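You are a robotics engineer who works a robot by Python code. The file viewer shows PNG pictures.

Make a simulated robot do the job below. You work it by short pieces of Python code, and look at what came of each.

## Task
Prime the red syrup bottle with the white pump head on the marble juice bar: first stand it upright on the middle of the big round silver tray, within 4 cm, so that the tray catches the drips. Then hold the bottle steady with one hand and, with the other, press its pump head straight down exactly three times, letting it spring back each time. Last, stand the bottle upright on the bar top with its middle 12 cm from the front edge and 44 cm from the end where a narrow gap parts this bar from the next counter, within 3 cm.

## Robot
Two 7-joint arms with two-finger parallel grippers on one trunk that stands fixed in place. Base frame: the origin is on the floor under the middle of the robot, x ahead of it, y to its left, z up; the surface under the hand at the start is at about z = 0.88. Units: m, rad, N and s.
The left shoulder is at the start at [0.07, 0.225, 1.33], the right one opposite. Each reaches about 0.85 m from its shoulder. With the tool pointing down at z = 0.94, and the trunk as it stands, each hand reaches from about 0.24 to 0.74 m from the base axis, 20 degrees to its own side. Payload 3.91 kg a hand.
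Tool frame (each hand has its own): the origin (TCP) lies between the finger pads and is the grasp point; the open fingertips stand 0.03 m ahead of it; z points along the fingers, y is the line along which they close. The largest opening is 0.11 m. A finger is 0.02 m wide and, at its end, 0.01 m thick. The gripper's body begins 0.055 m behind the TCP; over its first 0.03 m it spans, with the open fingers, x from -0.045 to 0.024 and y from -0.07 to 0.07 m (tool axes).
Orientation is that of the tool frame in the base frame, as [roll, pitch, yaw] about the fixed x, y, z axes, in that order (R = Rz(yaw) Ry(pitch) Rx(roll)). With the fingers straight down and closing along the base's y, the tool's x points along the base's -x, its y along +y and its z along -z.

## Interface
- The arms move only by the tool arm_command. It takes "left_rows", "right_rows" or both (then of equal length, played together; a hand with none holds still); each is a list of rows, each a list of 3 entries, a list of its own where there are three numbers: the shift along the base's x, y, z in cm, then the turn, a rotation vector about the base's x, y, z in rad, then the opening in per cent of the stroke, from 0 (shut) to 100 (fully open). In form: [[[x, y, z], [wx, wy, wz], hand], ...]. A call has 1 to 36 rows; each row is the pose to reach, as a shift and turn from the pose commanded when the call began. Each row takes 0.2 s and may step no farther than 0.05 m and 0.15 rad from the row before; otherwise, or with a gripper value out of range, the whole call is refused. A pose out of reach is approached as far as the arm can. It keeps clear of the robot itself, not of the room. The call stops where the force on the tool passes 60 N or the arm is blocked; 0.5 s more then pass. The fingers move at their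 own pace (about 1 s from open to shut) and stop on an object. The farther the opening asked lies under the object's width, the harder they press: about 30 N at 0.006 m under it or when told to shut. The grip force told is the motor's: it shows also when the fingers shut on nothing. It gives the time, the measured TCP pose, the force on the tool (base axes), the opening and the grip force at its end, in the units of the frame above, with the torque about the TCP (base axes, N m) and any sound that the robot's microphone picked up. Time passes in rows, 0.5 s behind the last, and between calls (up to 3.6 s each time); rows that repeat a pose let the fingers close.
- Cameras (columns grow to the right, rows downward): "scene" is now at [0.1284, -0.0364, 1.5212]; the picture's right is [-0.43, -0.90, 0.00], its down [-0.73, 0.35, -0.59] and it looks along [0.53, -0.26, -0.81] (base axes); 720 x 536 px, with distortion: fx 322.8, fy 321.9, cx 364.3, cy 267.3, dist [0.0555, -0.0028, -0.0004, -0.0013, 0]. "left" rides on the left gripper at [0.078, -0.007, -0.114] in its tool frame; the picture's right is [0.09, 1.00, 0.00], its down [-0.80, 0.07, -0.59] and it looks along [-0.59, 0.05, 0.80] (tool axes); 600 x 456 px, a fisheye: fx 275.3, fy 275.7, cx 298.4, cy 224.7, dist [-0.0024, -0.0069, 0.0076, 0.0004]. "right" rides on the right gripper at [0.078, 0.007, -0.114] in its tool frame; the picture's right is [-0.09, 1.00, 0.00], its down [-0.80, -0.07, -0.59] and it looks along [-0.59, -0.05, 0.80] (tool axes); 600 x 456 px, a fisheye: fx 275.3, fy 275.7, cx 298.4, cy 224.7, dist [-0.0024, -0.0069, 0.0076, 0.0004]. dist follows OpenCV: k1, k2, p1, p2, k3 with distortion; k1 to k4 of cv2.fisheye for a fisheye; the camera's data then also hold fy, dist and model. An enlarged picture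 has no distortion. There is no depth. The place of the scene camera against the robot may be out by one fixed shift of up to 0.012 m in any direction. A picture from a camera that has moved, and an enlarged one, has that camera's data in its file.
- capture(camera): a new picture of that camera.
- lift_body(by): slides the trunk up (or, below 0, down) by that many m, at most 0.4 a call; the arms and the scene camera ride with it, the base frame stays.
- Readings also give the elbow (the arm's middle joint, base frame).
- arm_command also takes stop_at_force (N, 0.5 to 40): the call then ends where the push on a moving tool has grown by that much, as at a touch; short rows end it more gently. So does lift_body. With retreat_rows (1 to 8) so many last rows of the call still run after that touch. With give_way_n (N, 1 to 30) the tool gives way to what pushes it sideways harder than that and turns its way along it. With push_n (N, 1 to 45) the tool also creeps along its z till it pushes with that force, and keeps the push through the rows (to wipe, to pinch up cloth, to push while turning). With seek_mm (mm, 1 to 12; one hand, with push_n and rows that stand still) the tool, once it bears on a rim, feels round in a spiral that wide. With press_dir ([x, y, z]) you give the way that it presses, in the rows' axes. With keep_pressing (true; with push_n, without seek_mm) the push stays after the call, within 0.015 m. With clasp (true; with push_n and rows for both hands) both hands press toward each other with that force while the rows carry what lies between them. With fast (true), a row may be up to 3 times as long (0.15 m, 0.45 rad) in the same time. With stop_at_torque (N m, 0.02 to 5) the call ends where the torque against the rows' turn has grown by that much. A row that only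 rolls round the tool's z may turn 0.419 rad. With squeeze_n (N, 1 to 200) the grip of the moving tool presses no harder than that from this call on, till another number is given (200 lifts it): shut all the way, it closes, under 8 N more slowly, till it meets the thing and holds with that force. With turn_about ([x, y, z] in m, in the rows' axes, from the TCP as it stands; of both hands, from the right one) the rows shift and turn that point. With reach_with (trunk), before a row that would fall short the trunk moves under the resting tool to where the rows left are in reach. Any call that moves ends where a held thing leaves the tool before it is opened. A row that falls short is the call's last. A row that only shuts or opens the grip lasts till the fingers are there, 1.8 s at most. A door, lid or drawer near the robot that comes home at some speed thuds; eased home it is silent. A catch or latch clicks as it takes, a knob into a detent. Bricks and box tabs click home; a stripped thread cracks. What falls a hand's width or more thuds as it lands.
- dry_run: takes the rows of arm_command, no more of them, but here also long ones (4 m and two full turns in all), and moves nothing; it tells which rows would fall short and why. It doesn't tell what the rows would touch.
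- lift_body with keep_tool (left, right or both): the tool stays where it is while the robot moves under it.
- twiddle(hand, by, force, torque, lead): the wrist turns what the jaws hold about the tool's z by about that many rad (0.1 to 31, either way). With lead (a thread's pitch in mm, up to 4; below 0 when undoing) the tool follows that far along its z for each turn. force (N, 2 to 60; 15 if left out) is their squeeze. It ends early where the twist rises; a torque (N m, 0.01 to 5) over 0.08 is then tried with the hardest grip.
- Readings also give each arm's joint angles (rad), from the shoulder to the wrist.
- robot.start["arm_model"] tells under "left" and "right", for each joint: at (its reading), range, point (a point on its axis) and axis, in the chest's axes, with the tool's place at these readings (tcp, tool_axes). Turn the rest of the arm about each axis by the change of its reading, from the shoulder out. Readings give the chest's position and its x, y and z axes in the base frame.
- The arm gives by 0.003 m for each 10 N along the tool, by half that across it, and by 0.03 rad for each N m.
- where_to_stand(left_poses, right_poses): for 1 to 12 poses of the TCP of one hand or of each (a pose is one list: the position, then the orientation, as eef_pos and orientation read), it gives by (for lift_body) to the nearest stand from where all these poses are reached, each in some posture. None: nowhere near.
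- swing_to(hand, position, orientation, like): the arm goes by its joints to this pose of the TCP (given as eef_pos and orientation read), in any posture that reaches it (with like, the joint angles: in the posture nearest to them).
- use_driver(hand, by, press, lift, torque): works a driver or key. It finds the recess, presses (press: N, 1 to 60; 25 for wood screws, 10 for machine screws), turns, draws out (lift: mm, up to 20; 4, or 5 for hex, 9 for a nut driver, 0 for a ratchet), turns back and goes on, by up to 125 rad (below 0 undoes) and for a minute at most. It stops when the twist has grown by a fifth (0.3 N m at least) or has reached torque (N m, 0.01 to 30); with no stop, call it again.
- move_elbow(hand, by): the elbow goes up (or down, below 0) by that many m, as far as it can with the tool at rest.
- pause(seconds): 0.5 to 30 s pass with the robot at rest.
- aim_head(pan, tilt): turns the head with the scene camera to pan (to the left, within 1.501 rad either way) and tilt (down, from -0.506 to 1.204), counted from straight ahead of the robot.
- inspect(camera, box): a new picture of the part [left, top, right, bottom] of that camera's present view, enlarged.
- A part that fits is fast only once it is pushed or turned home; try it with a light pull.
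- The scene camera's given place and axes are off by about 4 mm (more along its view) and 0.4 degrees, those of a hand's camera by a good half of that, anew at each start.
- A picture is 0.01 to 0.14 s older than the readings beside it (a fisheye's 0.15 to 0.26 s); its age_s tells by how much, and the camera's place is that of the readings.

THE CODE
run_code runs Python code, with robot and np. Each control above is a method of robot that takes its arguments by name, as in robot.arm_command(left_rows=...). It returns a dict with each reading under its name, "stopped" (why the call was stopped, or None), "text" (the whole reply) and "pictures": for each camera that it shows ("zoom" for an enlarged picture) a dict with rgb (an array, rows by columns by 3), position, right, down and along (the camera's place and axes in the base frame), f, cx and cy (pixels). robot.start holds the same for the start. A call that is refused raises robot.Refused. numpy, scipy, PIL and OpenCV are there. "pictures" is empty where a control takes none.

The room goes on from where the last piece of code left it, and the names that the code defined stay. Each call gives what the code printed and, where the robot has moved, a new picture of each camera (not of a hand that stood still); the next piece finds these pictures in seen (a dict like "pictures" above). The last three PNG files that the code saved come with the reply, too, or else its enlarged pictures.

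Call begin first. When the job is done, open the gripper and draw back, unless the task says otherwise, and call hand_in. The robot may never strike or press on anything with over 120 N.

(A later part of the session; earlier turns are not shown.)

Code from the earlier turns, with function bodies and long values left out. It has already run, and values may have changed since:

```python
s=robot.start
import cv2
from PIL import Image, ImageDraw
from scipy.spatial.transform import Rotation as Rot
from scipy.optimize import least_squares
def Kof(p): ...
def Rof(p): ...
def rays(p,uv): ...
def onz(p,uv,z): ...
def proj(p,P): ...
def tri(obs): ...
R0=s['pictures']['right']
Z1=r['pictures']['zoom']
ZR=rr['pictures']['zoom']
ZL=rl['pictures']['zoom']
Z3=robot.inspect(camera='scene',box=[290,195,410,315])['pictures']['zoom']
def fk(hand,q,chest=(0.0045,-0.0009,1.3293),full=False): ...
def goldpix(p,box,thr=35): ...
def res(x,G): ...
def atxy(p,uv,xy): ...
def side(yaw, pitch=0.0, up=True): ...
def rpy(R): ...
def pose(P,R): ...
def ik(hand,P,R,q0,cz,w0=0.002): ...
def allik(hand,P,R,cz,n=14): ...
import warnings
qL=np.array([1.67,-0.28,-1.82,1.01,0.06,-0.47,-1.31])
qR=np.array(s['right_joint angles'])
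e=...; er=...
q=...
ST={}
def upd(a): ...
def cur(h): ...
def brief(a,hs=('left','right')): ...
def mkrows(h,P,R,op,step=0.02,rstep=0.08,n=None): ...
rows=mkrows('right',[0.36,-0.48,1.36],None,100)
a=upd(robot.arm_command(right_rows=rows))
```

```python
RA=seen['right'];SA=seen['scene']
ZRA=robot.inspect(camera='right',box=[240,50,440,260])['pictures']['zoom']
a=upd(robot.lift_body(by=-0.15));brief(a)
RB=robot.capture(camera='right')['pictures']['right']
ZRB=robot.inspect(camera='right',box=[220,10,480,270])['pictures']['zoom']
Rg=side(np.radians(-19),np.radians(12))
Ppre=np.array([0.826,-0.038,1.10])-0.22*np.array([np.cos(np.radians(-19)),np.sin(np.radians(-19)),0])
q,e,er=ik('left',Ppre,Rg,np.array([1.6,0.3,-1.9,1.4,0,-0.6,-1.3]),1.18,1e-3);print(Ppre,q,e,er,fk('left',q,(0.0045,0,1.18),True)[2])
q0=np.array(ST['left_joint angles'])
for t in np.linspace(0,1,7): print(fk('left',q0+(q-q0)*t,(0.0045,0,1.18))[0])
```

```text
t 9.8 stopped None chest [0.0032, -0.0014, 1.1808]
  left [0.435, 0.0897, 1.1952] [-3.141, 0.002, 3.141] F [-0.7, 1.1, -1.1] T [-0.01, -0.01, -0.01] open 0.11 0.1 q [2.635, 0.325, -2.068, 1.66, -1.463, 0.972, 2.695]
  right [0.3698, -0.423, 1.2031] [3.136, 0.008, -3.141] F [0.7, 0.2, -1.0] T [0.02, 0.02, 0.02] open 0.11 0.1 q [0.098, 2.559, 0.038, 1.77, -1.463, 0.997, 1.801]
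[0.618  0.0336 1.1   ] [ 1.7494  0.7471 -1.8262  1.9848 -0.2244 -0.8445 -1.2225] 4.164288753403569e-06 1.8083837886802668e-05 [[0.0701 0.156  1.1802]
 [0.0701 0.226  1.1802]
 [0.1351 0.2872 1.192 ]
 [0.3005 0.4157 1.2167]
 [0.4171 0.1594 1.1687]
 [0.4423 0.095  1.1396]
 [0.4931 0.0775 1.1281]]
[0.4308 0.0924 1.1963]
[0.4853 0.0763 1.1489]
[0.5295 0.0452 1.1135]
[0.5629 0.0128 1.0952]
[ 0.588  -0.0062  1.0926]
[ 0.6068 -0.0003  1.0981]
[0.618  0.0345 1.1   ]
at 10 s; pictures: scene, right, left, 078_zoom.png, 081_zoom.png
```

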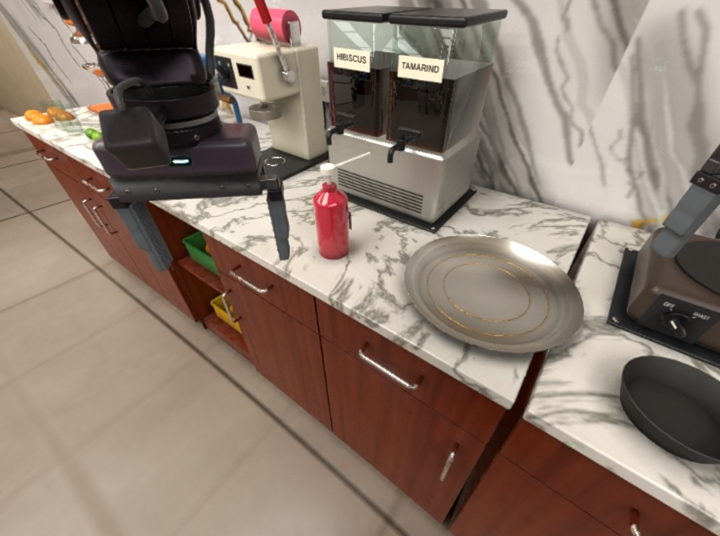

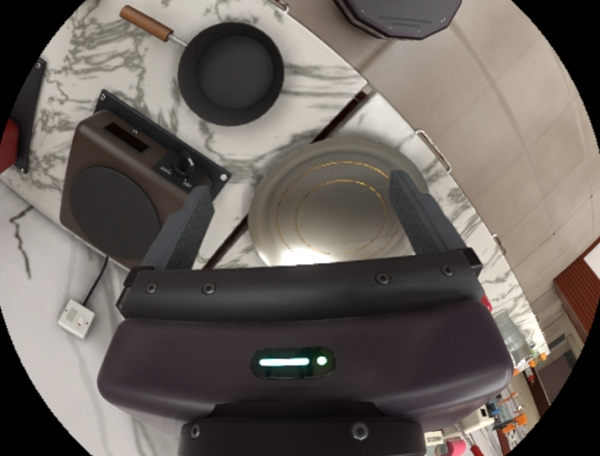

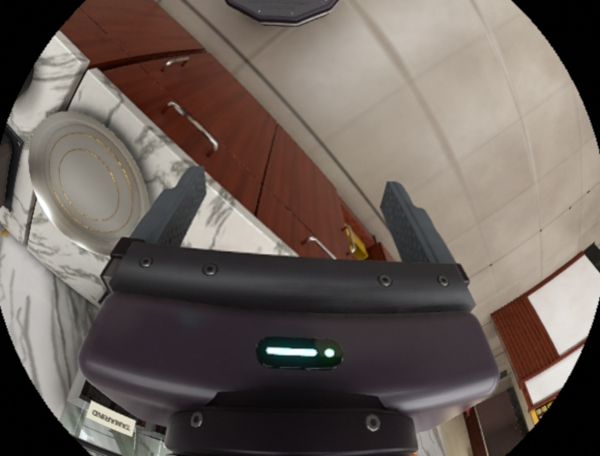

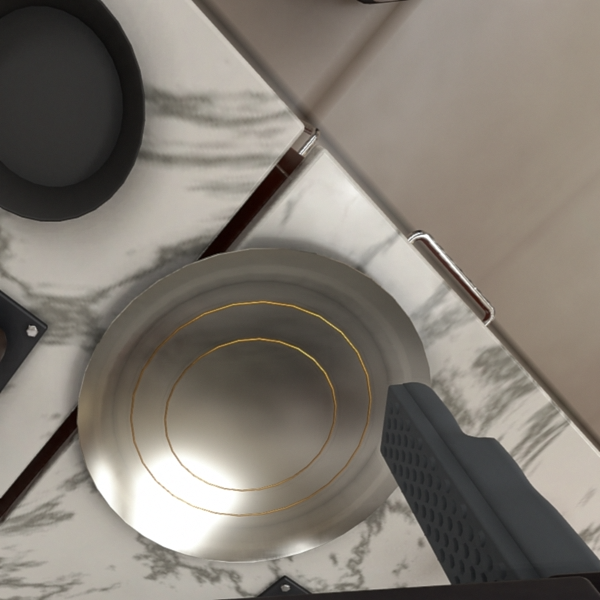

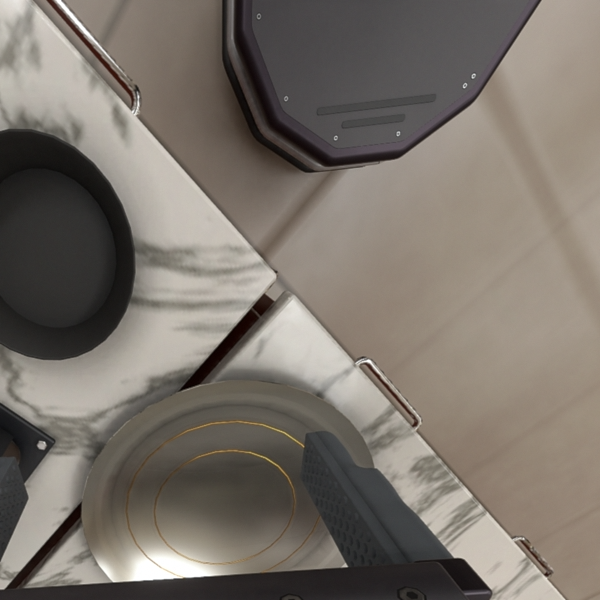

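```python
SB=seen['scene'];LB=seen['left']
ZSB=robot.inspect(camera='scene',box=[390,210,600,420])['pictures']['zoom']
u=np.array([np.cos(np.radians(-19)),np.sin(np.radians(-19)),0])
Ppre=np.array([0.826,-0.038,1.12])-0.25*u
q,e,er=ik('left',Ppre,Rg,np.array([1.7,0.7,-1.9,1.9,0,-0.8,-1.3]),1.18,1e-3);print(q,e,er)
a=upd(robot.swing_to(hand='left',position=Ppre.tolist(),orientation=rpy(Rg),like=q.tolist()));brief(a)
```

```text
[ 1.7853  0.818  -1.7745  2.0993 -0.3494 -0.8703 -1.1428] 3.5617648740046724e-06 4.012880242260564e-05
t 15.2 stopped None chest [0.0027, -0.0014, 1.1841]
  left [0.5886, 0.0434, 1.1206] [3.126, -1.359, -0.314] F [-0.3, -0.3, 0.5] T [0.0, 0.02, -0.01] open 0.11 0.1 q [1.744, 0.834, -1.742, 2.114, -0.337, -0.885, -1.178]
  right [0.3698, -0.4235, 1.2027] [3.136, 0.008, -3.139] F [-0.4, -0.4, 0.3] T [-0.02, -0.02, 0.05] open 0.11 0.0 q [0.103, 2.546, 0.035, 1.78, -1.456, 0.983, 1.812]
at 15 s; pictures: scene, left, 083_zoom.png
```

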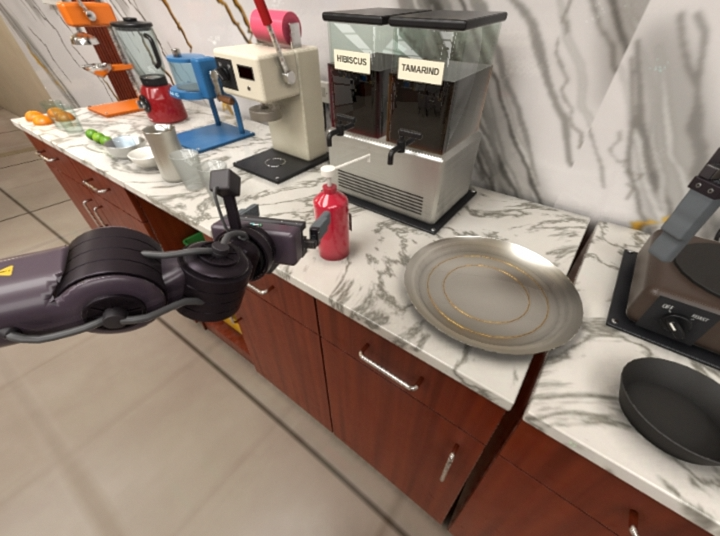

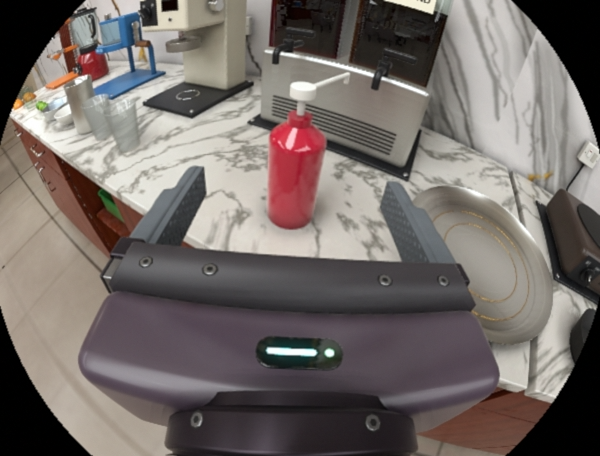

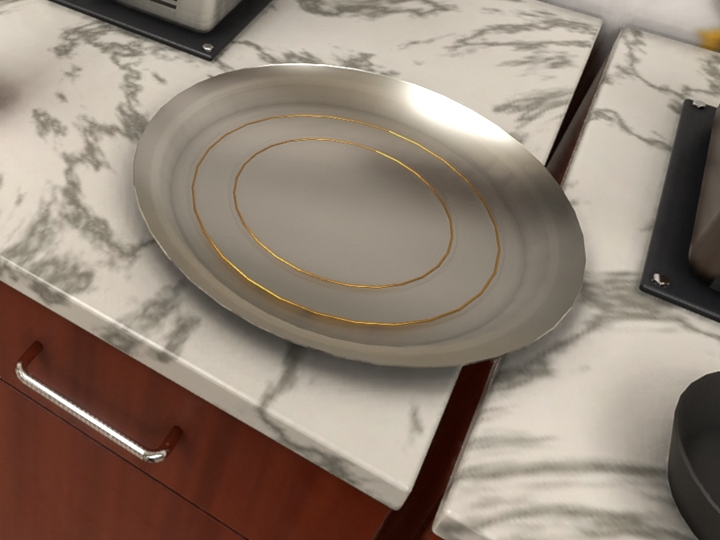

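```python
LC=seen['left'];SC=seen['scene']
ZL1=robot.inspect(camera='left',box=[230,60,380,240])['pictures']['zoom']
Image.fromarray(ZL1['rgb']).save('zl1.png')
P=np.array([0.826,-0.038,1.01])-0.17*u
rows=mkrows('left',P,Rg,100,step=0.015)
print(robot.dry_run(left_rows=rows)['text'])
a=upd(robot.arm_command(left_rows=rows));brief(a,['left'])
robot.pause(seconds=0.5)
LD=robot.capture(camera='left')['pictures']['left']
ZL2=robot.inspect(camera='left',box=[200,0,420,240])['pictures']['zoom']
Image.fromarray(ZL2['rgb']).save('zl2.png')
```

```text
every row is in reach
t 17.8 stopped None chest [0.003, -0.0017, 1.1842]
  left [0.6677, 0.0161, 1.0081] [-3.115, -1.357, -0.356] F [-0.2, 0.7, -0.4] T [0.0, 0.01, -0.01] open 0.11 0.1 q [1.581, 0.583, -1.976, 1.719, 0.147, -0.785, -1.433]
  >> ["left joints allow a turn about the tool's z of: [2.269, -5.061]"]
at 18 s; pictures: scene, left, zl1.png, zl2.png
```

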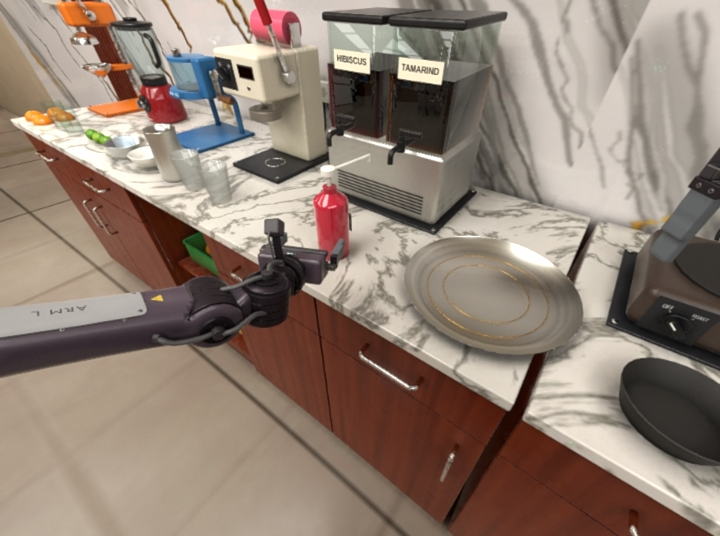

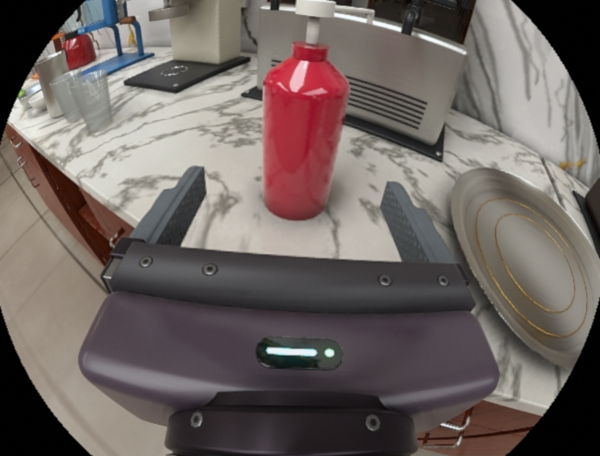

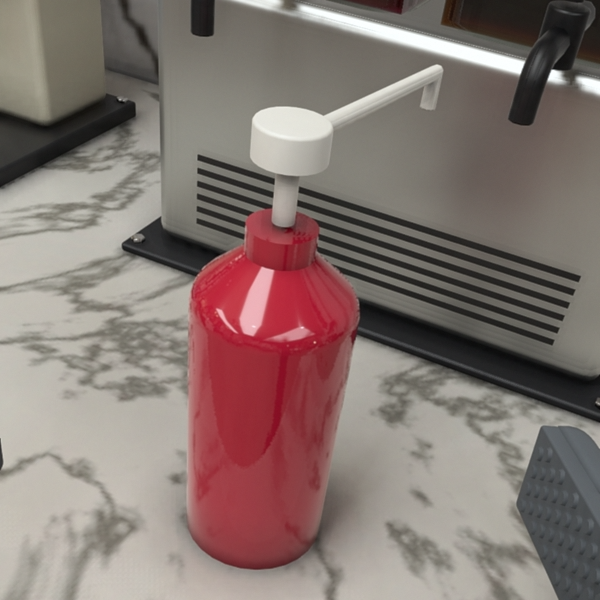

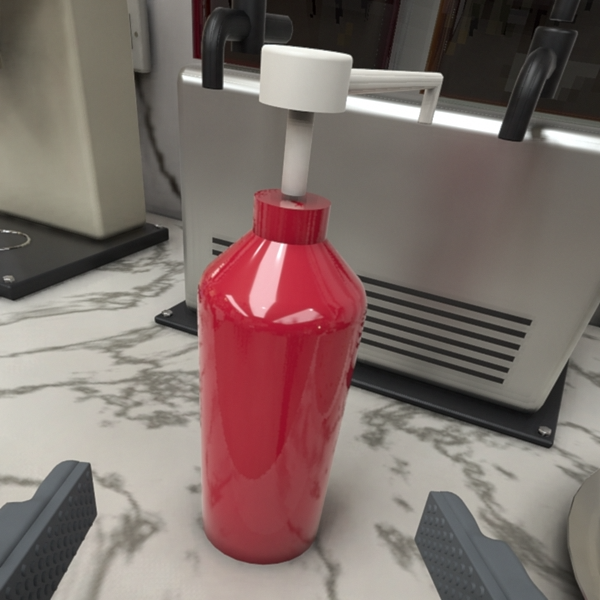

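```python
print('headtop',tri([(ZL1,[292,123]),(ZL2,[307,52])]),tri([(ZL1,[292,123]),(ZL2,[307,52]),(Z3,[281,139]),(Z1,[267,177])]))
print('stem foot',tri([(ZL1,[283,223]),(ZL2,[293,198])]),tri([(ZL1,[283,223]),(ZL2,[293,198]),(Z3,[285,201]),(Z1,[290,239])]))
print('spout end',tri([(ZL1,[428,107]),(ZL2,[425,122])]),tri([(ZL1,[428,107]),(ZL2,[425,122]),(Z3,[440,90]),(Z1,[416,105])]))
print('tap end',tri([(ZL1,[520,121]),(ZL2,[510,139]),(Z3,[525,98]),(Z1,[499,99])]))
print('tap2 end',tri([(ZL1,[202,32]),(ZL2,[212,87]),(Z3,[282,5]),(Z1,[238,45])]))
print('screw',tri([(ZL1,[138,238]),(ZL2,[167,313])]))
# counter height by plane-induced matching
def ortho(p,z,x0,x1,y0,y1,res=0.001):
    xs=np.arange(x0,x1,res);ys=np.arange(y0,y1,res);X,Y=np.meshgrid(xs,ys)
    uv=proj(p,np.c_[X.ravel(),Y.ravel(),np.full(X.size,z)]).astype(np.float32)
    return cv2.remap(p['rgb'],uv[:,0].reshape(X.shape),uv[:,1].reshape(X.shape),cv2.INTER_LINEAR)
def gray(im): return cv2.GaussianBlur(cv2.cvtColor(im,cv2.COLOR_RGB2GRAY).astype(np.float32),(0,0),1.5)
for A,Bp,bx,nm in [(LC,LD,(0.86,0.98,0.03,0.12),'L-L'),(LC,LD,(0.76,0.86,-0.2,-0.11),'L-L'),(SA,SB,(0.70,0.80,-0.2,-0.10),'S-S'),(SA,LD,(0.70,0.80,-0.18,-0.10),'S-L')]:
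    sc=[(np.corrcoef(gray(ortho(A,z,*bx)).ravel(),gray(ortho(Bp,z,*bx)).ravel())[0,1],z) for z in np.arange(0.85,0.91,0.002)]
    print(nm,max(sc))
def circ(c,r,z,n=60):
    t=np.linspace(0,2*np.pi,n);return np.c_[c[0]+r*np.cos(t),c[1]+r*np.sin(t),np.full(n,z)]
def draw(p,curves,name):
    im=np.ascontiguousarray(p['rgb'].copy())
    for c in curves: cv2.polylines(im,[np.round(proj(p,c)*8).astype(np.int32)],False,(0,255,0),1,cv2.LINE_AA,3)
    Image.fromarray(im).save(name)
```

```text
headtop (array([ 0.8125, -0.0378,  1.1007]), [0.0008845480791166113, 0.0008845480791165834]) (array([ 0.8296, -0.0422,  1.1001]), [0.0054695781096965905, 0.0030572045422124277, 0.0038695166779031, 0.0031359331531406417])
stem foot (array([ 0.8171, -0.0399,  1.0579]), [0.000789341318516435, 0.0007893413185164232]) (array([ 0.8309, -0.0423,  1.0569]), [0.0053496846478217125, 0.003942053981154281, 0.004522375680692991, 0.004333654922306244])
spout end (array([ 0.8887, -0.1396,  1.0774]), [0.0008063405133460568, 0.000806340513346023]) (array([ 0.9013, -0.1436,  1.0784]), [0.0051027614778115715, 0.004649299559013024, 0.00505211833638259, 0.004365378657718159])
tap end (array([ 0.8885, -0.1934,  1.0756]), [0.005419316022448025, 0.00519237808026252, 0.00509082356122638, 0.005177046122237633])
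tap2 end (array([ 1.0387, -0.057 ,  1.0726]), [0.004659851699918469, 0.0024250417307171397, 0.003328768603576132, 0.002676834059650158])
screw (array([ 1.1527, -0.0352,  0.8815]), [0.0001770296144985625, 0.00017702961449846786])
L-L (np.float64(-0.07043783212983636), np.float64(0.894))
L-L (np.float64(0.21774402415071542), np.float64(0.85))
S-S (np.float64(0.9909553188574696), np.float64(0.886))
S-L (np.float64(0.49099838156584835), np.float64(0.866))
at 18 s; pictures: none, as the robot has not moved
```

```python
ims=[ortho(p,0.875,0.3,1.1,-0.6,0.3,0.002) for p in [LC,LD,SA]]
Image.fromarray(np.hstack(ims)).save('o.png')
for p in [LC,LD,ZL1,ZL2]: print({k:v for k,v in p.items() if k!='rgb'})
```

```text
{'position': array([0.5018, 0.0814, 1.219 ]), 'right': array([-0.306 , -0.9477,  0.0911]), 'down': array([-0.732,  0.173, -0.659]), 'along': array([ 0.6087, -0.2684, -0.7466]), 'f': 275.3, 'cx': 298.4, 'cy': 224.7, 'fy': 275.7, 'dist': array([-0.0024, -0.0069,  0.0076,  0.0004]), 'model': 'fisheye', 'age_s': 0.171}
{'position': array([0.578 , 0.0529, 1.1076]), 'right': array([-0.3063, -0.9485,  0.0803]), 'down': array([-0.7318,  0.1807, -0.6572]), 'along': array([ 0.6088, -0.2601, -0.7495]), 'f': 275.3, 'cx': 298.4, 'cy': 224.7, 'fy': 275.7, 'dist': array([-0.0024, -0.0069,  0.0076,  0.0004]), 'model': 'fisheye', 'age_s': 0.185}
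{'position': array([0.5018, 0.0814, 1.219 ]), 'right': array([-0.306 , -0.9477,  0.0911]), 'down': array([-0.732,  0.173, -0.659]), 'along': array([ 0.6087, -0.2684, -0.7466]), 'f': 785.1, 'cx': 276.2, 'cy': 554.8, 'age_s': 0.171}
{'position': array([0.578 , 0.0529, 1.1076]), 'right': array([-0.3063, -0.9485,  0.0803]), 'down': array([-0.7318,  0.1807, -0.6572]), 'along': array([ 0.6088, -0.2601, -0.7495]), 'f': 485.5, 'cx': 265.9, 'cy': 570.8, 'age_s': 0.185}
at 18 s; pictures: o.png
```

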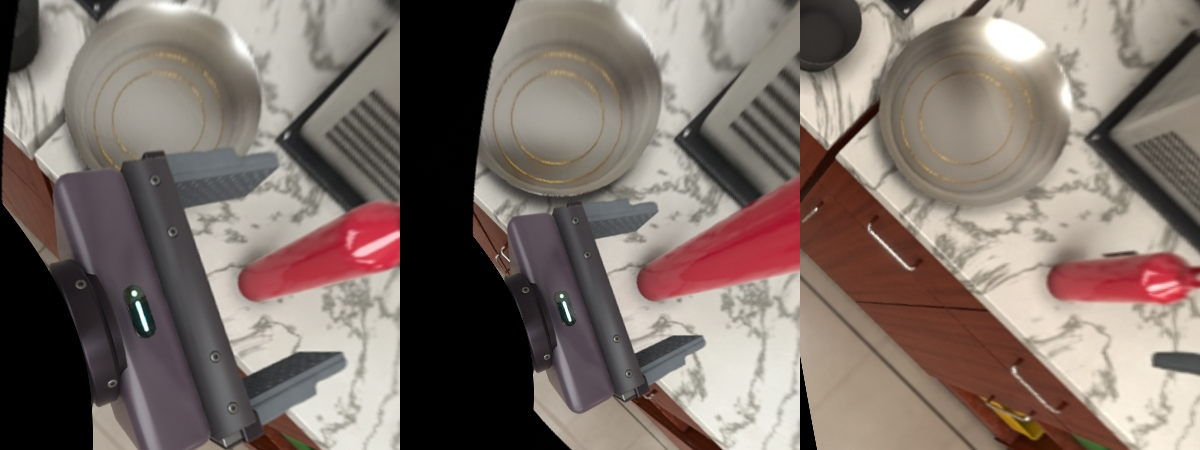

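```python
for A,Bp,bx,nm in [(LC,LD,(0.93,1.06,0.02,0.09),'L-L'),(LC,LD,(0.78,0.90,0.02,0.08),'L-L'),(LC,LD,(0.86,0.93,-0.17,-0.14),'L-L'),(R0,RA,(0.40,0.47,-0.30,-0.24),'R-R'),(R0,RB,(0.25,0.38,-0.47,-0.40),'R-R')]:
    sc=[(np.corrcoef(gray(ortho(A,z,*bx)).ravel(),gray(ortho(Bp,z,*bx)).ravel())[0,1],z) for z in np.arange(0.85,0.91,0.001)]
    print(nm,max(sc))
def redmask(p):
    im=p['rgb'].astype(int);return (im[...,0]>im[...,1]*1.7)&(im[...,0]>70)&(im[...,0]>im[...,2]*1.4)
def sil(p,rows):
    m=redmask(p);out=[]
    for y in rows:
        xs=np.nonzero(m[y])[0];out+= [[xs.min()-0.5,y],[xs.max()+0.5,y]]
    return np.array(out)
E=[(ZL1,sil(ZL1,range(350,510,10))),(ZL2,sil(ZL2,range(380,520,10)))]
def cylres(x,E):
    out=[]
    for p,uv in E:
        d=rays(p,uv)[:,:2];d/=np.linalg.norm(d,axis=1,keepdims=True);v=np.array(x[:2])-np.array(p['position'][:2])
        out.append(abs(d[:,0]*v[1]-d[:,1]*v[0])-x[2])
    return np.concatenate(out)
f=least_squares(cylres,[0.815,-0.039,0.04],args=(E,));print(f.x,abs(f.fun).max())
for z in [0.875,0.88,0.885]:
    print(z,onz(ZL1,[[256,569]],z),onz(ZL2,[[262,564]],z))
c=f.x[:2];rb=f.x[2]
for p,nm in [(ZL1,'a.png'),(ZL2,'b.png')]:
    draw(p,[circ(c,rb,0.88),circ(c,rb,1.02),circ(c,0.017,1.058),circ(c,0.018,1.10),circ(c,0.018,1.084)],nm)
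```

```text
L-L (np.float64(0.9936720777792509), np.float64(0.869))
L-L (np.float64(0.581746404307765), np.float64(0.85))
L-L (np.float64(0.6741109377108537), np.float64(0.884))
R-R (np.float64(0.9672913639116208), np.float64(0.876))
R-R (np.float64(0.9254370099617993), np.float64(0.91))
[ 0.7763 -0.023   0.0311] 0.004088951762493995
0.875 [[ 0.7746 -0.0275  0.875 ]] [[ 0.7731 -0.0272  0.875 ]]
0.88 [[ 0.7706 -0.0259  0.88  ]] [[ 0.7689 -0.0254  0.88  ]]
0.885 [[ 0.7667 -0.0243  0.885 ]] [[ 0.7647 -0.0237  0.885 ]]
at 18 s; pictures: a.png, b.png
```

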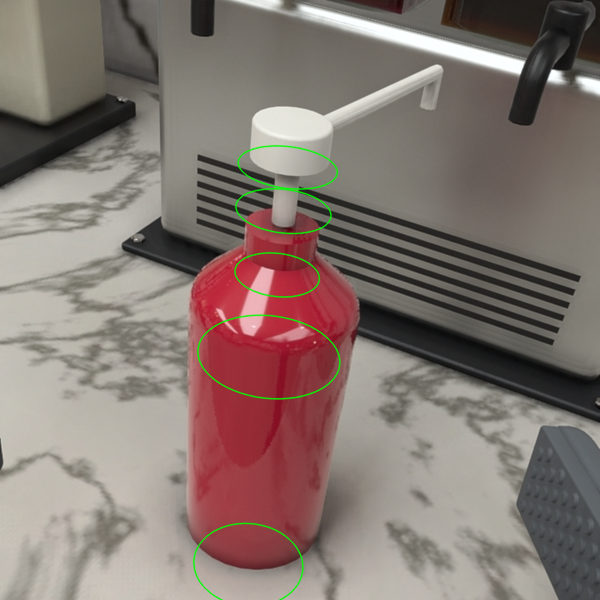

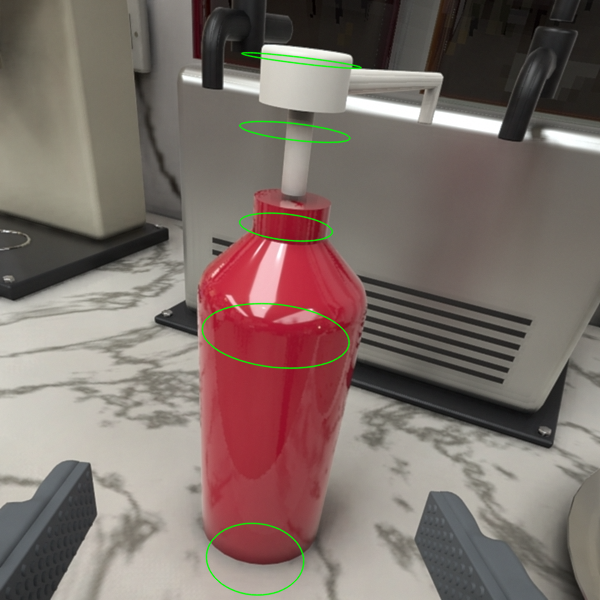

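```python
c=np.array([0.814,-0.039]);rb=0.039
for p,nm in [(ZL1,'a.png'),(ZL2,'b.png')]:
    draw(p,[circ(c,rb,0.873),circ(c,rb,1.02),circ(c,0.017,1.058),circ(c,0.017,1.10),circ(c,0.017,1.084)],nm)
print(cylres([*c,0],E).reshape(-1,2).mean(1))
```

```text
[0.0363 0.035  0.0357 0.0351 0.0357 0.0366 0.0363 0.0359 0.0358 0.036
 0.0359 0.0355 0.0357 0.0362 0.0361 0.0348 0.0388 0.0368 0.0369 0.037
 0.037  0.0374 0.0369 0.0364 0.0367 0.0365 0.0362 0.0366 0.0364 0.0351]
at 18 s; pictures: a.png, b.png
```

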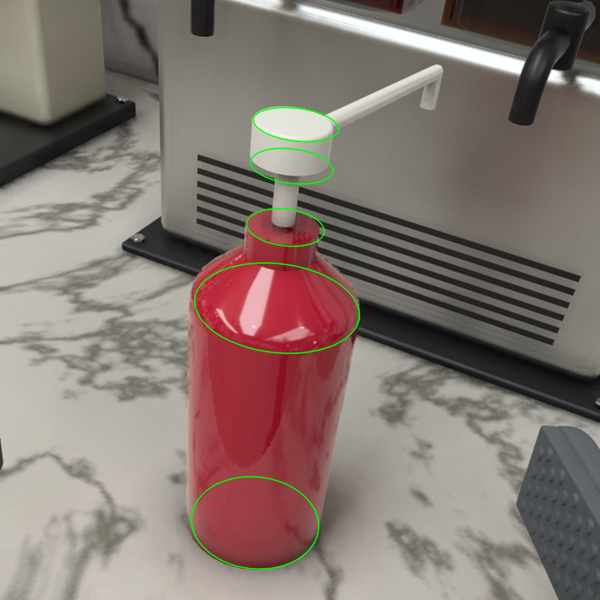

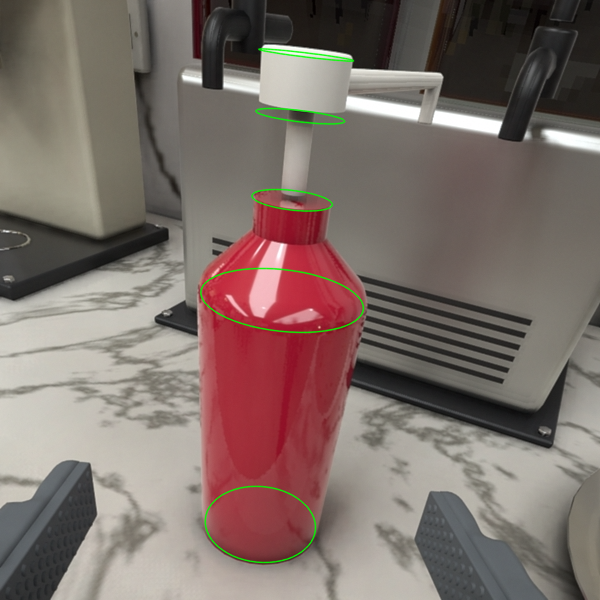

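```python
ZLT=robot.inspect(camera='left',box=[440,155,600,375])['pictures']['zoom']
G2=[(ZR,goldpix(ZR,[165,295,425,525])),(ZRA,goldpix(ZRA,[120,295,380,525])),(ZRB,goldpix(ZRB,[120,415,325,580])),(ZL,goldpix(ZL,[280,410,410,525],25)),(ZLT,goldpix(ZLT,[0,0,720,720],30))]
print([len(g[1]) for g in G2])
f=least_squares(res,[0.605,-0.35,0.89,0.09,0.125],args=(G2,),loss='soft_l1',f_scale=0.002);print(f.x,np.median(abs(f.fun)))
for g in G2:
    ff=least_squares(lambda y:res([y[0],y[1],f.x[2],y[2],y[3]],[g]),f.x[[0,1,3,4]],loss='soft_l1',f_scale=0.002);print(ff.x)
B0=np.array([0.814,-0.0385,0.99])
print(robot.dry_run(left_rows=mkrows('left',B0,Rg,100,step=0.02)+[[(100*(B0+[0,0,0.06]-cur('left')[0])).tolist(),[0,0,0],100]])['text'])
a=upd(robot.arm_command(left_rows=mkrows('left',B0-0.085*u,Rg,100,step=0.012)));brief(a,['left'])
```

```text
[845, 809, 391, 145, 1659]
[ 0.0596 -0.1166  1.1076  0.4324  0.5453] 0.001256310255636742
[-407.1766  304.7714  509.1383  509.2485]
[-653.4134  358.3756  745.7932  745.9017]
[-247.1338   67.2661  256.6043   -0.0186]
[ 0.5033 -0.1782  0.0658 -0.0323]
[ 0.0409 -0.0418  0.4324  0.5454]
every row is in reach
t 20.2 stopped None chest [0.0049, -0.0017, 1.1804]
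  left [0.7317, -0.0093, 0.9911] [-3.138, -1.362, -0.336] F [-0.6, 0.5, 0.2] T [-0.02, 0.01, 0.0] open 0.11 0.1 q [1.536, 0.391, -1.962, 1.391, 0.115, -0.656, -1.361]
  >> ["left joints allow a turn about the tool's z of: [2.269, -4.363]"]
at 20 s; pictures: scene, left, 093_zoom.png
```

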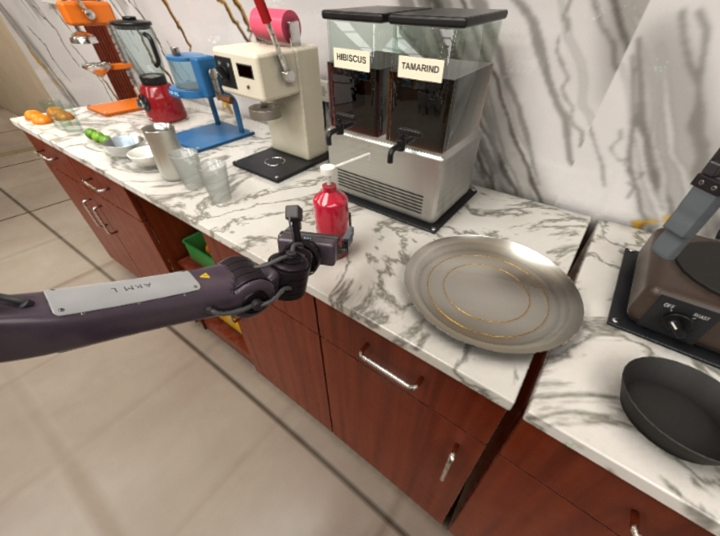

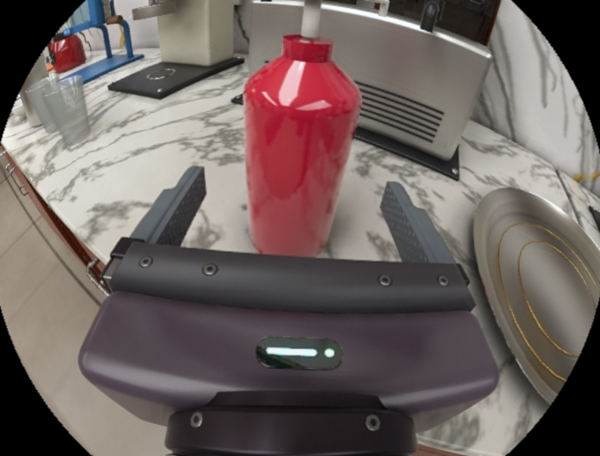

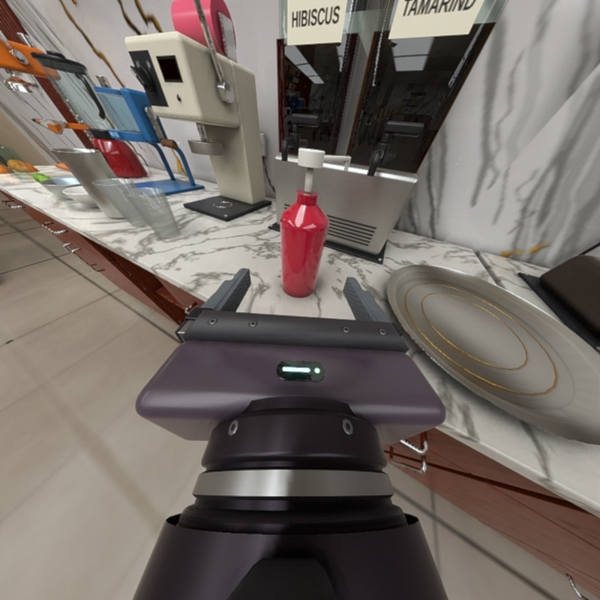

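```python
LE=seen['left']
G2=[(ZR,goldpix(ZR,[165,295,425,525])),(ZRA,goldpix(ZRA,[120,295,380,525])),(ZRB,goldpix(ZRB,[120,415,325,580])),(ZL,goldpix(ZL,[280,410,410,525],25)),(ZLT,goldpix(ZLT,[400,275,570,405],30)),(LE,goldpix(LE,[490,215,600,380],30)),(LD,goldpix(LD,[470,195,595,345],30))]
print([len(g[1]) for g in G2])
f=least_squares(res,[0.605,-0.35,0.89,0.09,0.125],args=(G2,),loss='soft_l1',f_scale=0.002);print(f.x,np.median(abs(f.fun)))
for g in G2:
    ff=least_squares(lambda y:res([y[0],y[1],f.x[2],y[2],y[3]],[g]),f.x[[0,1,3,4]],loss='soft_l1',f_scale=0.002);print(ff.x)
print('stem foot',tri([(ZL1,[283,223]),(ZL2,[293,198]),(LE,[308,39])]))
draw(LE,[circ(c,0.04,0.873),circ(c,0.04,1.02),circ(c,0.04,0.99),circ(c,0.016,1.058)],'a.png')
```

```text
[845, 809, 391, 145, 120, 280, 373]
[ 0.6154 -0.3567  0.8797  0.0902  0.1262] 0.0005352080032628659
[ 0.6151 -0.3572  0.0899  0.1258]
[ 0.6163 -0.356   0.0901  0.1262]
[ 0.6155 -0.3538  0.0901  0.126 ]
[ 0.612  -0.3599  0.0896  0.1257]
[ 0.613  -0.3568  0.0897  0.1257]
[ 0.6145 -0.3562  0.0902  0.1264]
[ 0.6133 -0.3567  0.0896  0.1256]
stem foot (array([ 0.8172, -0.0389,  1.0579]), [0.00021306547547028724, 0.001769230900715699, 0.001962398594601156])
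at 20 s; pictures: a.png
```

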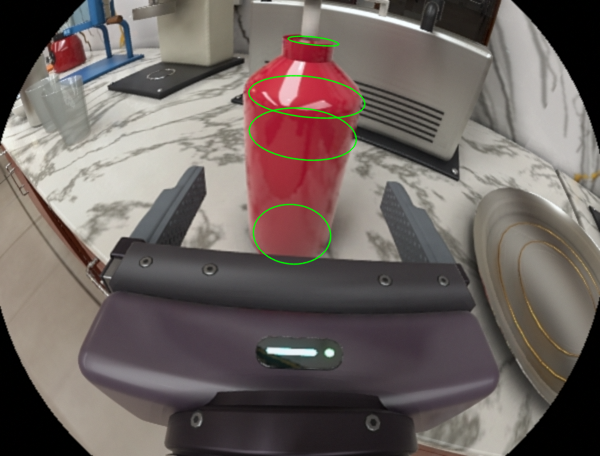

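```python
TR=np.array([0.6148,-0.3565])
B0=np.array([0.815,-0.037,0.99])
a=upd(robot.arm_command(left_rows=mkrows('left',B0,Rg,100,step=0.008),stop_at_force=5));brief(a,['left'])
robot.pause(seconds=0.5)
ZS=robot.inspect(camera='scene',box=[270,130,410,280])['pictures']['zoom']
```

```text
t 24.2 stopped None chest [0.0051, -0.0019, 1.1804]
  left [0.8162, -0.0388, 0.9903] [-3.137, -1.365, -0.337] F [0.2, -0.3, -0.4] T [-0.02, -0.03, 0.0] open 0.11 0.0 q [1.459, 0.106, -1.901, 0.841, 0.049, -0.401, -1.328]
  >> ["left joints allow a turn about the tool's z of: [2.269, -3.84]"]
at 25 s; pictures: scene, left, 099_zoom.png
```

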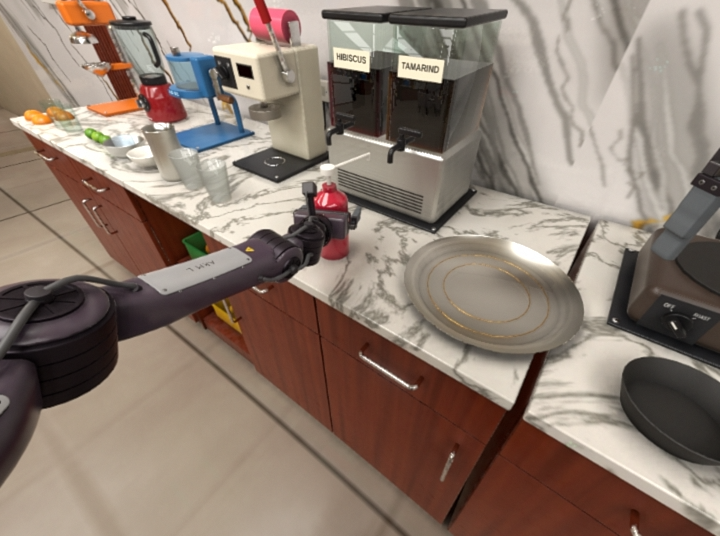

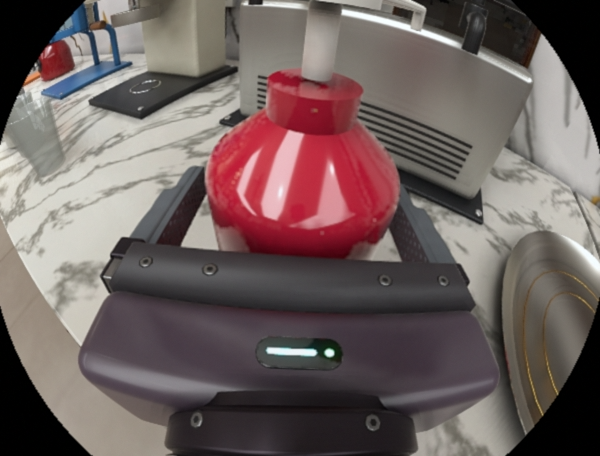

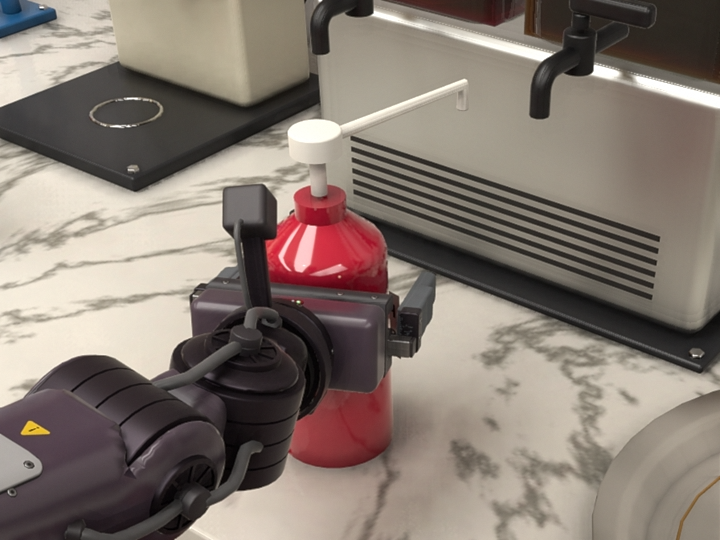

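```python
LF=seen['left']
print('stem foot',tri([(ZL1,[283,223]),(ZL2,[293,198]),(LE,[308,39]),(LF,[316,78])]))
# tangent rays to the shoulder
d=rays(LF,[[205,178],[400,185]])[:,:2];d/=np.linalg.norm(d,axis=1,keepdims=True)
ha=np.arccos(d[0]@d[1])/2;m=d.sum(0);m/=np.linalg.norm(m)
for rr_ in [0.039,0.04,0.041]: print(rr_,np.array(LF['position'][:2])+m*rr_/np.sin(ha))
a=upd(robot.arm_command(left_rows=[[[0,0,0],[0,0,0],82]]*2));brief(a,['left'])
a=upd(robot.arm_command(left_rows=[[[0,0,0],[0,0,0],0]]*4,squeeze_n=30));brief(a,['left'])
```

```text
stem foot (array([ 0.8171, -0.039 ,  1.0581]), [6.277828882780858e-05, 0.0016355159356283902, 0.0021123989269260196, 0.0005838416085871889])
0.039 [ 0.8125 -0.0362]
0.04 [ 0.8147 -0.037 ]
0.041 [ 0.8168 -0.0379]
t 25.6 stopped None chest [0.005, -0.0019, 1.1804]
  left [0.8159, -0.0386, 0.9899] [3.108, -1.364, -0.298] F [0.2, 0.1, -0.3] T [-0.01, 0.01, 0.0] open 0.0899 0.1 q [1.457, 0.108, -1.899, 0.843, 0.051, -0.4, -1.325]
  >> ["left joints allow a turn about the tool's z of: [2.269, -3.84]"]
t 27.0 stopped None chest [0.0043, -0.0023, 1.1823]
  left [0.8165, -0.0394, 0.9913] [3.122, -1.368, -0.314] F [0.6, -2.6, 2.3] T [0.02, 0.03, 0.06] open 0.0791 30.1 q [1.457, 0.105, -1.901, 0.84, 0.054, -0.401, -1.326]
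  >> ["left joints allow a turn about the tool's z of: [2.269, -3.84]"]
at 27 s; pictures: scene, left
```

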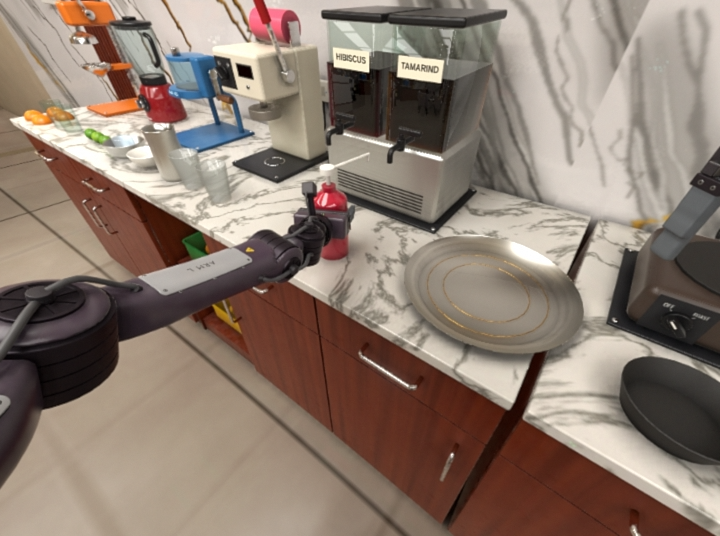

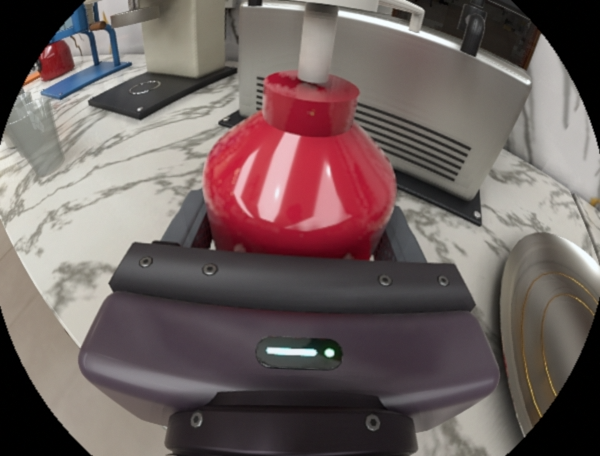

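```python
LG=seen['left'];G0=cur('left')
rows=[[[0,0,0.4*(i+1)],[0,0,0],0] for i in range(5)]
a=upd(robot.arm_command(left_rows=rows));brief(a,['left'])
a=upd(robot.pause(seconds=1.0));brief(a,['left'])
```

```text
t 28.6 stopped None chest [0.008, -0.002, 1.1816]
  left [0.8168, -0.0378, 1.0089] [3.124, -1.368, -0.315] F [0.9, 0.6, -10.9] T [-0.03, -0.12, -0.03] open 0.0791 30.4 q [1.492, 0.134, -1.881, 0.895, 0.021, -0.419, -1.326]
  >> ["left joints allow a turn about the tool's z of: [2.443, -3.665]"]
t 29.6 stopped None chest [0.0079, -0.0021, 1.1816]
  left [0.8171, -0.0381, 1.0088] [3.123, -1.368, -0.315] F [0.1, 1.2, -11.8] T [-0.03, -0.08, -0.01] open 0.0791 29.9 q [1.492, 0.133, -1.881, 0.892, 0.021, -0.417, -1.326]
at 30 s; pictures: scene, left
```

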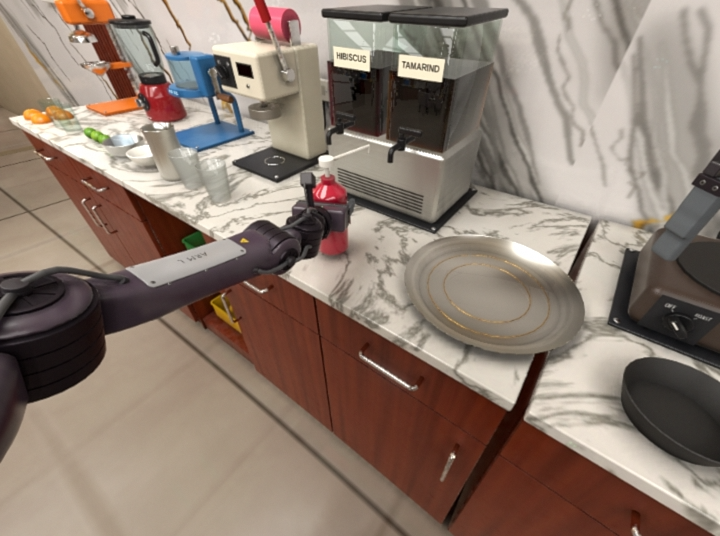

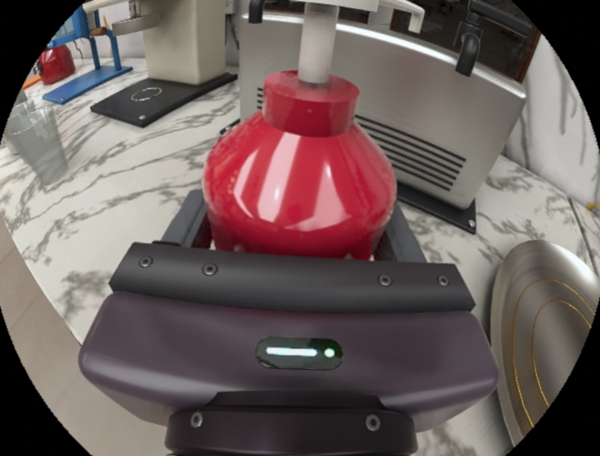

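```python
def rimres(x):
    out=[]
    for p,uv in [(ZR,[[113,425],[468,420],[290,246],[300,567]]),(ZRA,[[79,410],[260,248],[260,561]]),(ZRB,[[83,510],[230,379]])]:
        P=onz(p,uv,x[0]);out+=list(np.hypot(*(P[:,:2]-TR).T)-x[1])
    return out
f=least_squares(rimres,[0.91,0.18]);print('rim z,r',f.x,np.round(f.fun,4))
def path(h,wps,op,step=0.015,rstep=0.05,base=None):
    p0,R0=cur(h) if base is None else base;pp,Rp=p0,R0;rows=[]
    for P,R in wps:
        P=np.array(P,float);R=Rp if R is None else R
        w=Rot.from_matrix(R@Rp.T).as_rotvec();n=int(max(1,np.ceil(np.linalg.norm(P-pp)/step),np.ceil(np.linalg.norm(w)/rstep)))
        for i in range(n):
            t=(i+1)/n;Ri=Rot.from_rotvec(w*t).as_matrix()@Rp
            rows.append([(100*(pp+(P-pp)*t-p0)).tolist(),Rot.from_matrix(Ri@R0.T).as_rotvec().tolist(),op])
        pp,Rp=P,R
    return rows
def Rz(d): return Rot.from_euler('z',d,degrees=True).as_matrix()
RG=cur('left')[1]
for yaw in [-20,-25,-30]:
    rows=path('left',[([0.745,-0.02,1.06],RG),([0.66,-0.17,1.065],Rz(yaw/2)@RG),([*TR,1.065],Rz(yaw)@RG),([*TR,0.99],None)],0,step=0.025)
    print(yaw,len(rows),robot.dry_run(left_rows=rows)['text'])
rows=path('left',[([0.745,-0.02,1.06],RG)],0,step=0.01)
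a=upd(robot.arm_command(left_rows=rows));brief(a,['left'])
```

```text
rim z,r [0.905  0.1792] [ 0.0021 -0.0008  0.0007 -0.0001 -0.0013  0.0001  0.0011 -0.0041  0.0024]
-20 22 left hand would fall short: row 20, 21, 22 (row 20: the arm would meet the robot's body; short by 0.027 m and 0.0 rad; the last pose is in reach with the trunk moved by -0.1 m; with reach_with the robot looks for a place from which the rows are in reach)
-25 22 left hand would fall short: row 21, 22 (row 21: the arm would meet the robot's body; short by 0.012 m and 0.0 rad; the last pose is in reach with the trunk moved by -0.1 m; with reach_with the robot looks for a place from which the rows are in reach)
-30 22 every row is in reach
t 31.9 stopped None chest [0.0064, -0.0008, 1.1841]
  left [0.7433, -0.0185, 1.0602] [3.123, -1.368, -0.315] F [0.4, 0.2, -10.9] T [-0.03, -0.06, 0.0] open 0.0791 29.6 q [1.627, 0.396, -1.857, 1.408, -0.068, -0.641, -1.297]
  >> ["left joints allow a turn about the tool's z of: [2.443, -4.014]"]
at 32 s; pictures: scene, left
```

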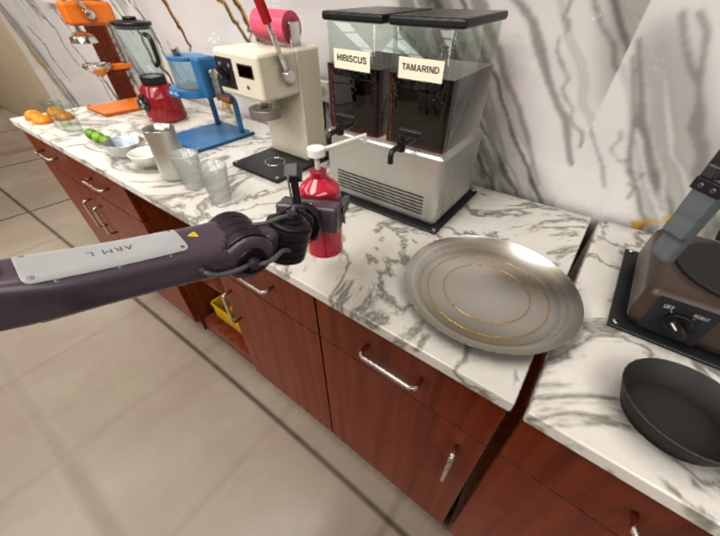

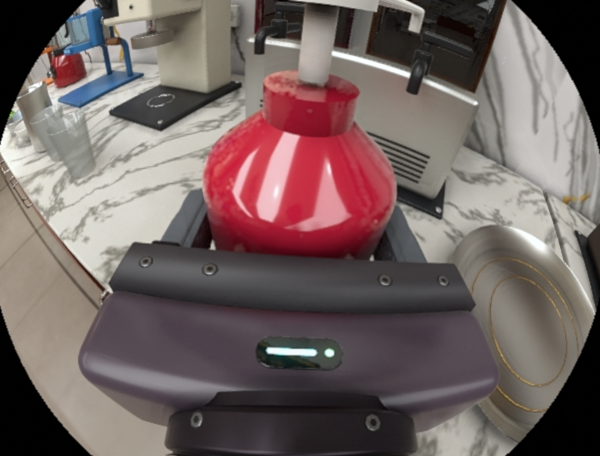

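```python
for yaw in [-30,-35,-40,-45]:
    rows=path('left',[([0.67,-0.17,1.06],Rz(yaw/2)@RG),([*TR,1.06],Rz(yaw)@RG),([*TR,0.98],None),([TR[0],TR[1]-0.04,0.98],None)],0,step=0.02,rstep=0.1)
    print(yaw,len(rows),robot.dry_run(left_rows=rows)['text'])
```

```text
-30 26 left hand would fall short: row 23, 24, 25, 26 (row 23: the arm would meet the robot's body; short by 0.016 m and 0.0 rad; no clear posture reaches the last pose from here; with reach_with the robot looks for a place from which the rows are in reach)
-35 26 left hand would fall short: row 25, 26 (row 25: the arm would meet the robot's body; short by 0.021 m and 0.0 rad; no clear posture reaches the last pose from here; with reach_with the robot looks for a place from which the rows are in reach)
-40 26 left hand would fall short: row 24, 25, 26 (row 24: the arm would meet the robot's body; short by 0.005 m and 0.0 rad; no clear posture reaches the last pose from here; with reach_with the robot looks for a place from which the rows are in reach)
-45 26 left hand would fall short: row 24, 25, 26 (row 24: the arm would meet the robot's body; short by 0.014 m and 0.0 rad; no clear posture reaches the last pose from here; with reach_with the robot looks for a place from which the rows are in reach)
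at 32 s; pictures: scene
```

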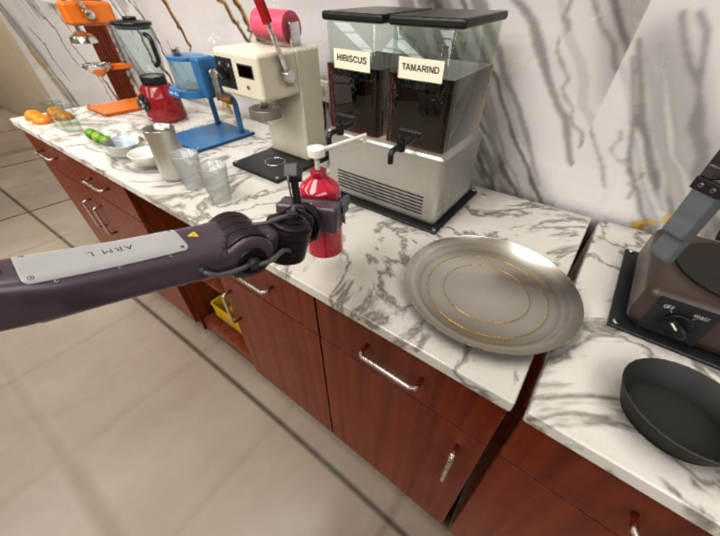

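```python
PT=np.array([0.616,-0.351]);RT=Rz(-37)@RG
rows=path('left',[([0.675,-0.17,1.062],Rz(-18)@RG),([*PT,1.062],RT)],0,step=0.012,rstep=0.05)
print(len(rows),robot.dry_run(left_rows=rows)['text'])
a=upd(robot.arm_command(left_rows=rows));brief(a)
```

```text
30 every row is in reach
t 38.3 stopped None chest [0.0061, -0.0037, 1.1829]
  left [0.6161, -0.3519, 1.0632] [3.112, -1.366, -0.947] F [-0.3, -0.3, -11.5] T [-0.08, -0.08, 0.02] open 0.0791 29.9 q [1.557, -0.278, -1.81, 0.916, -0.035, -0.195, -1.389]
  right [0.3698, -0.4232, 1.2008] [3.136, 0.009, -3.141] F [0.3, 0.6, 0.0] T [-0.01, -0.01, -0.02] open 0.11 0.1 q [0.108, 2.553, 0.04, 1.785, -1.461, 0.99, 1.815]
  >> ["left joints allow a turn about the tool's z of: [0.698, -1.745]"]
at 38 s; pictures: scene, left
```

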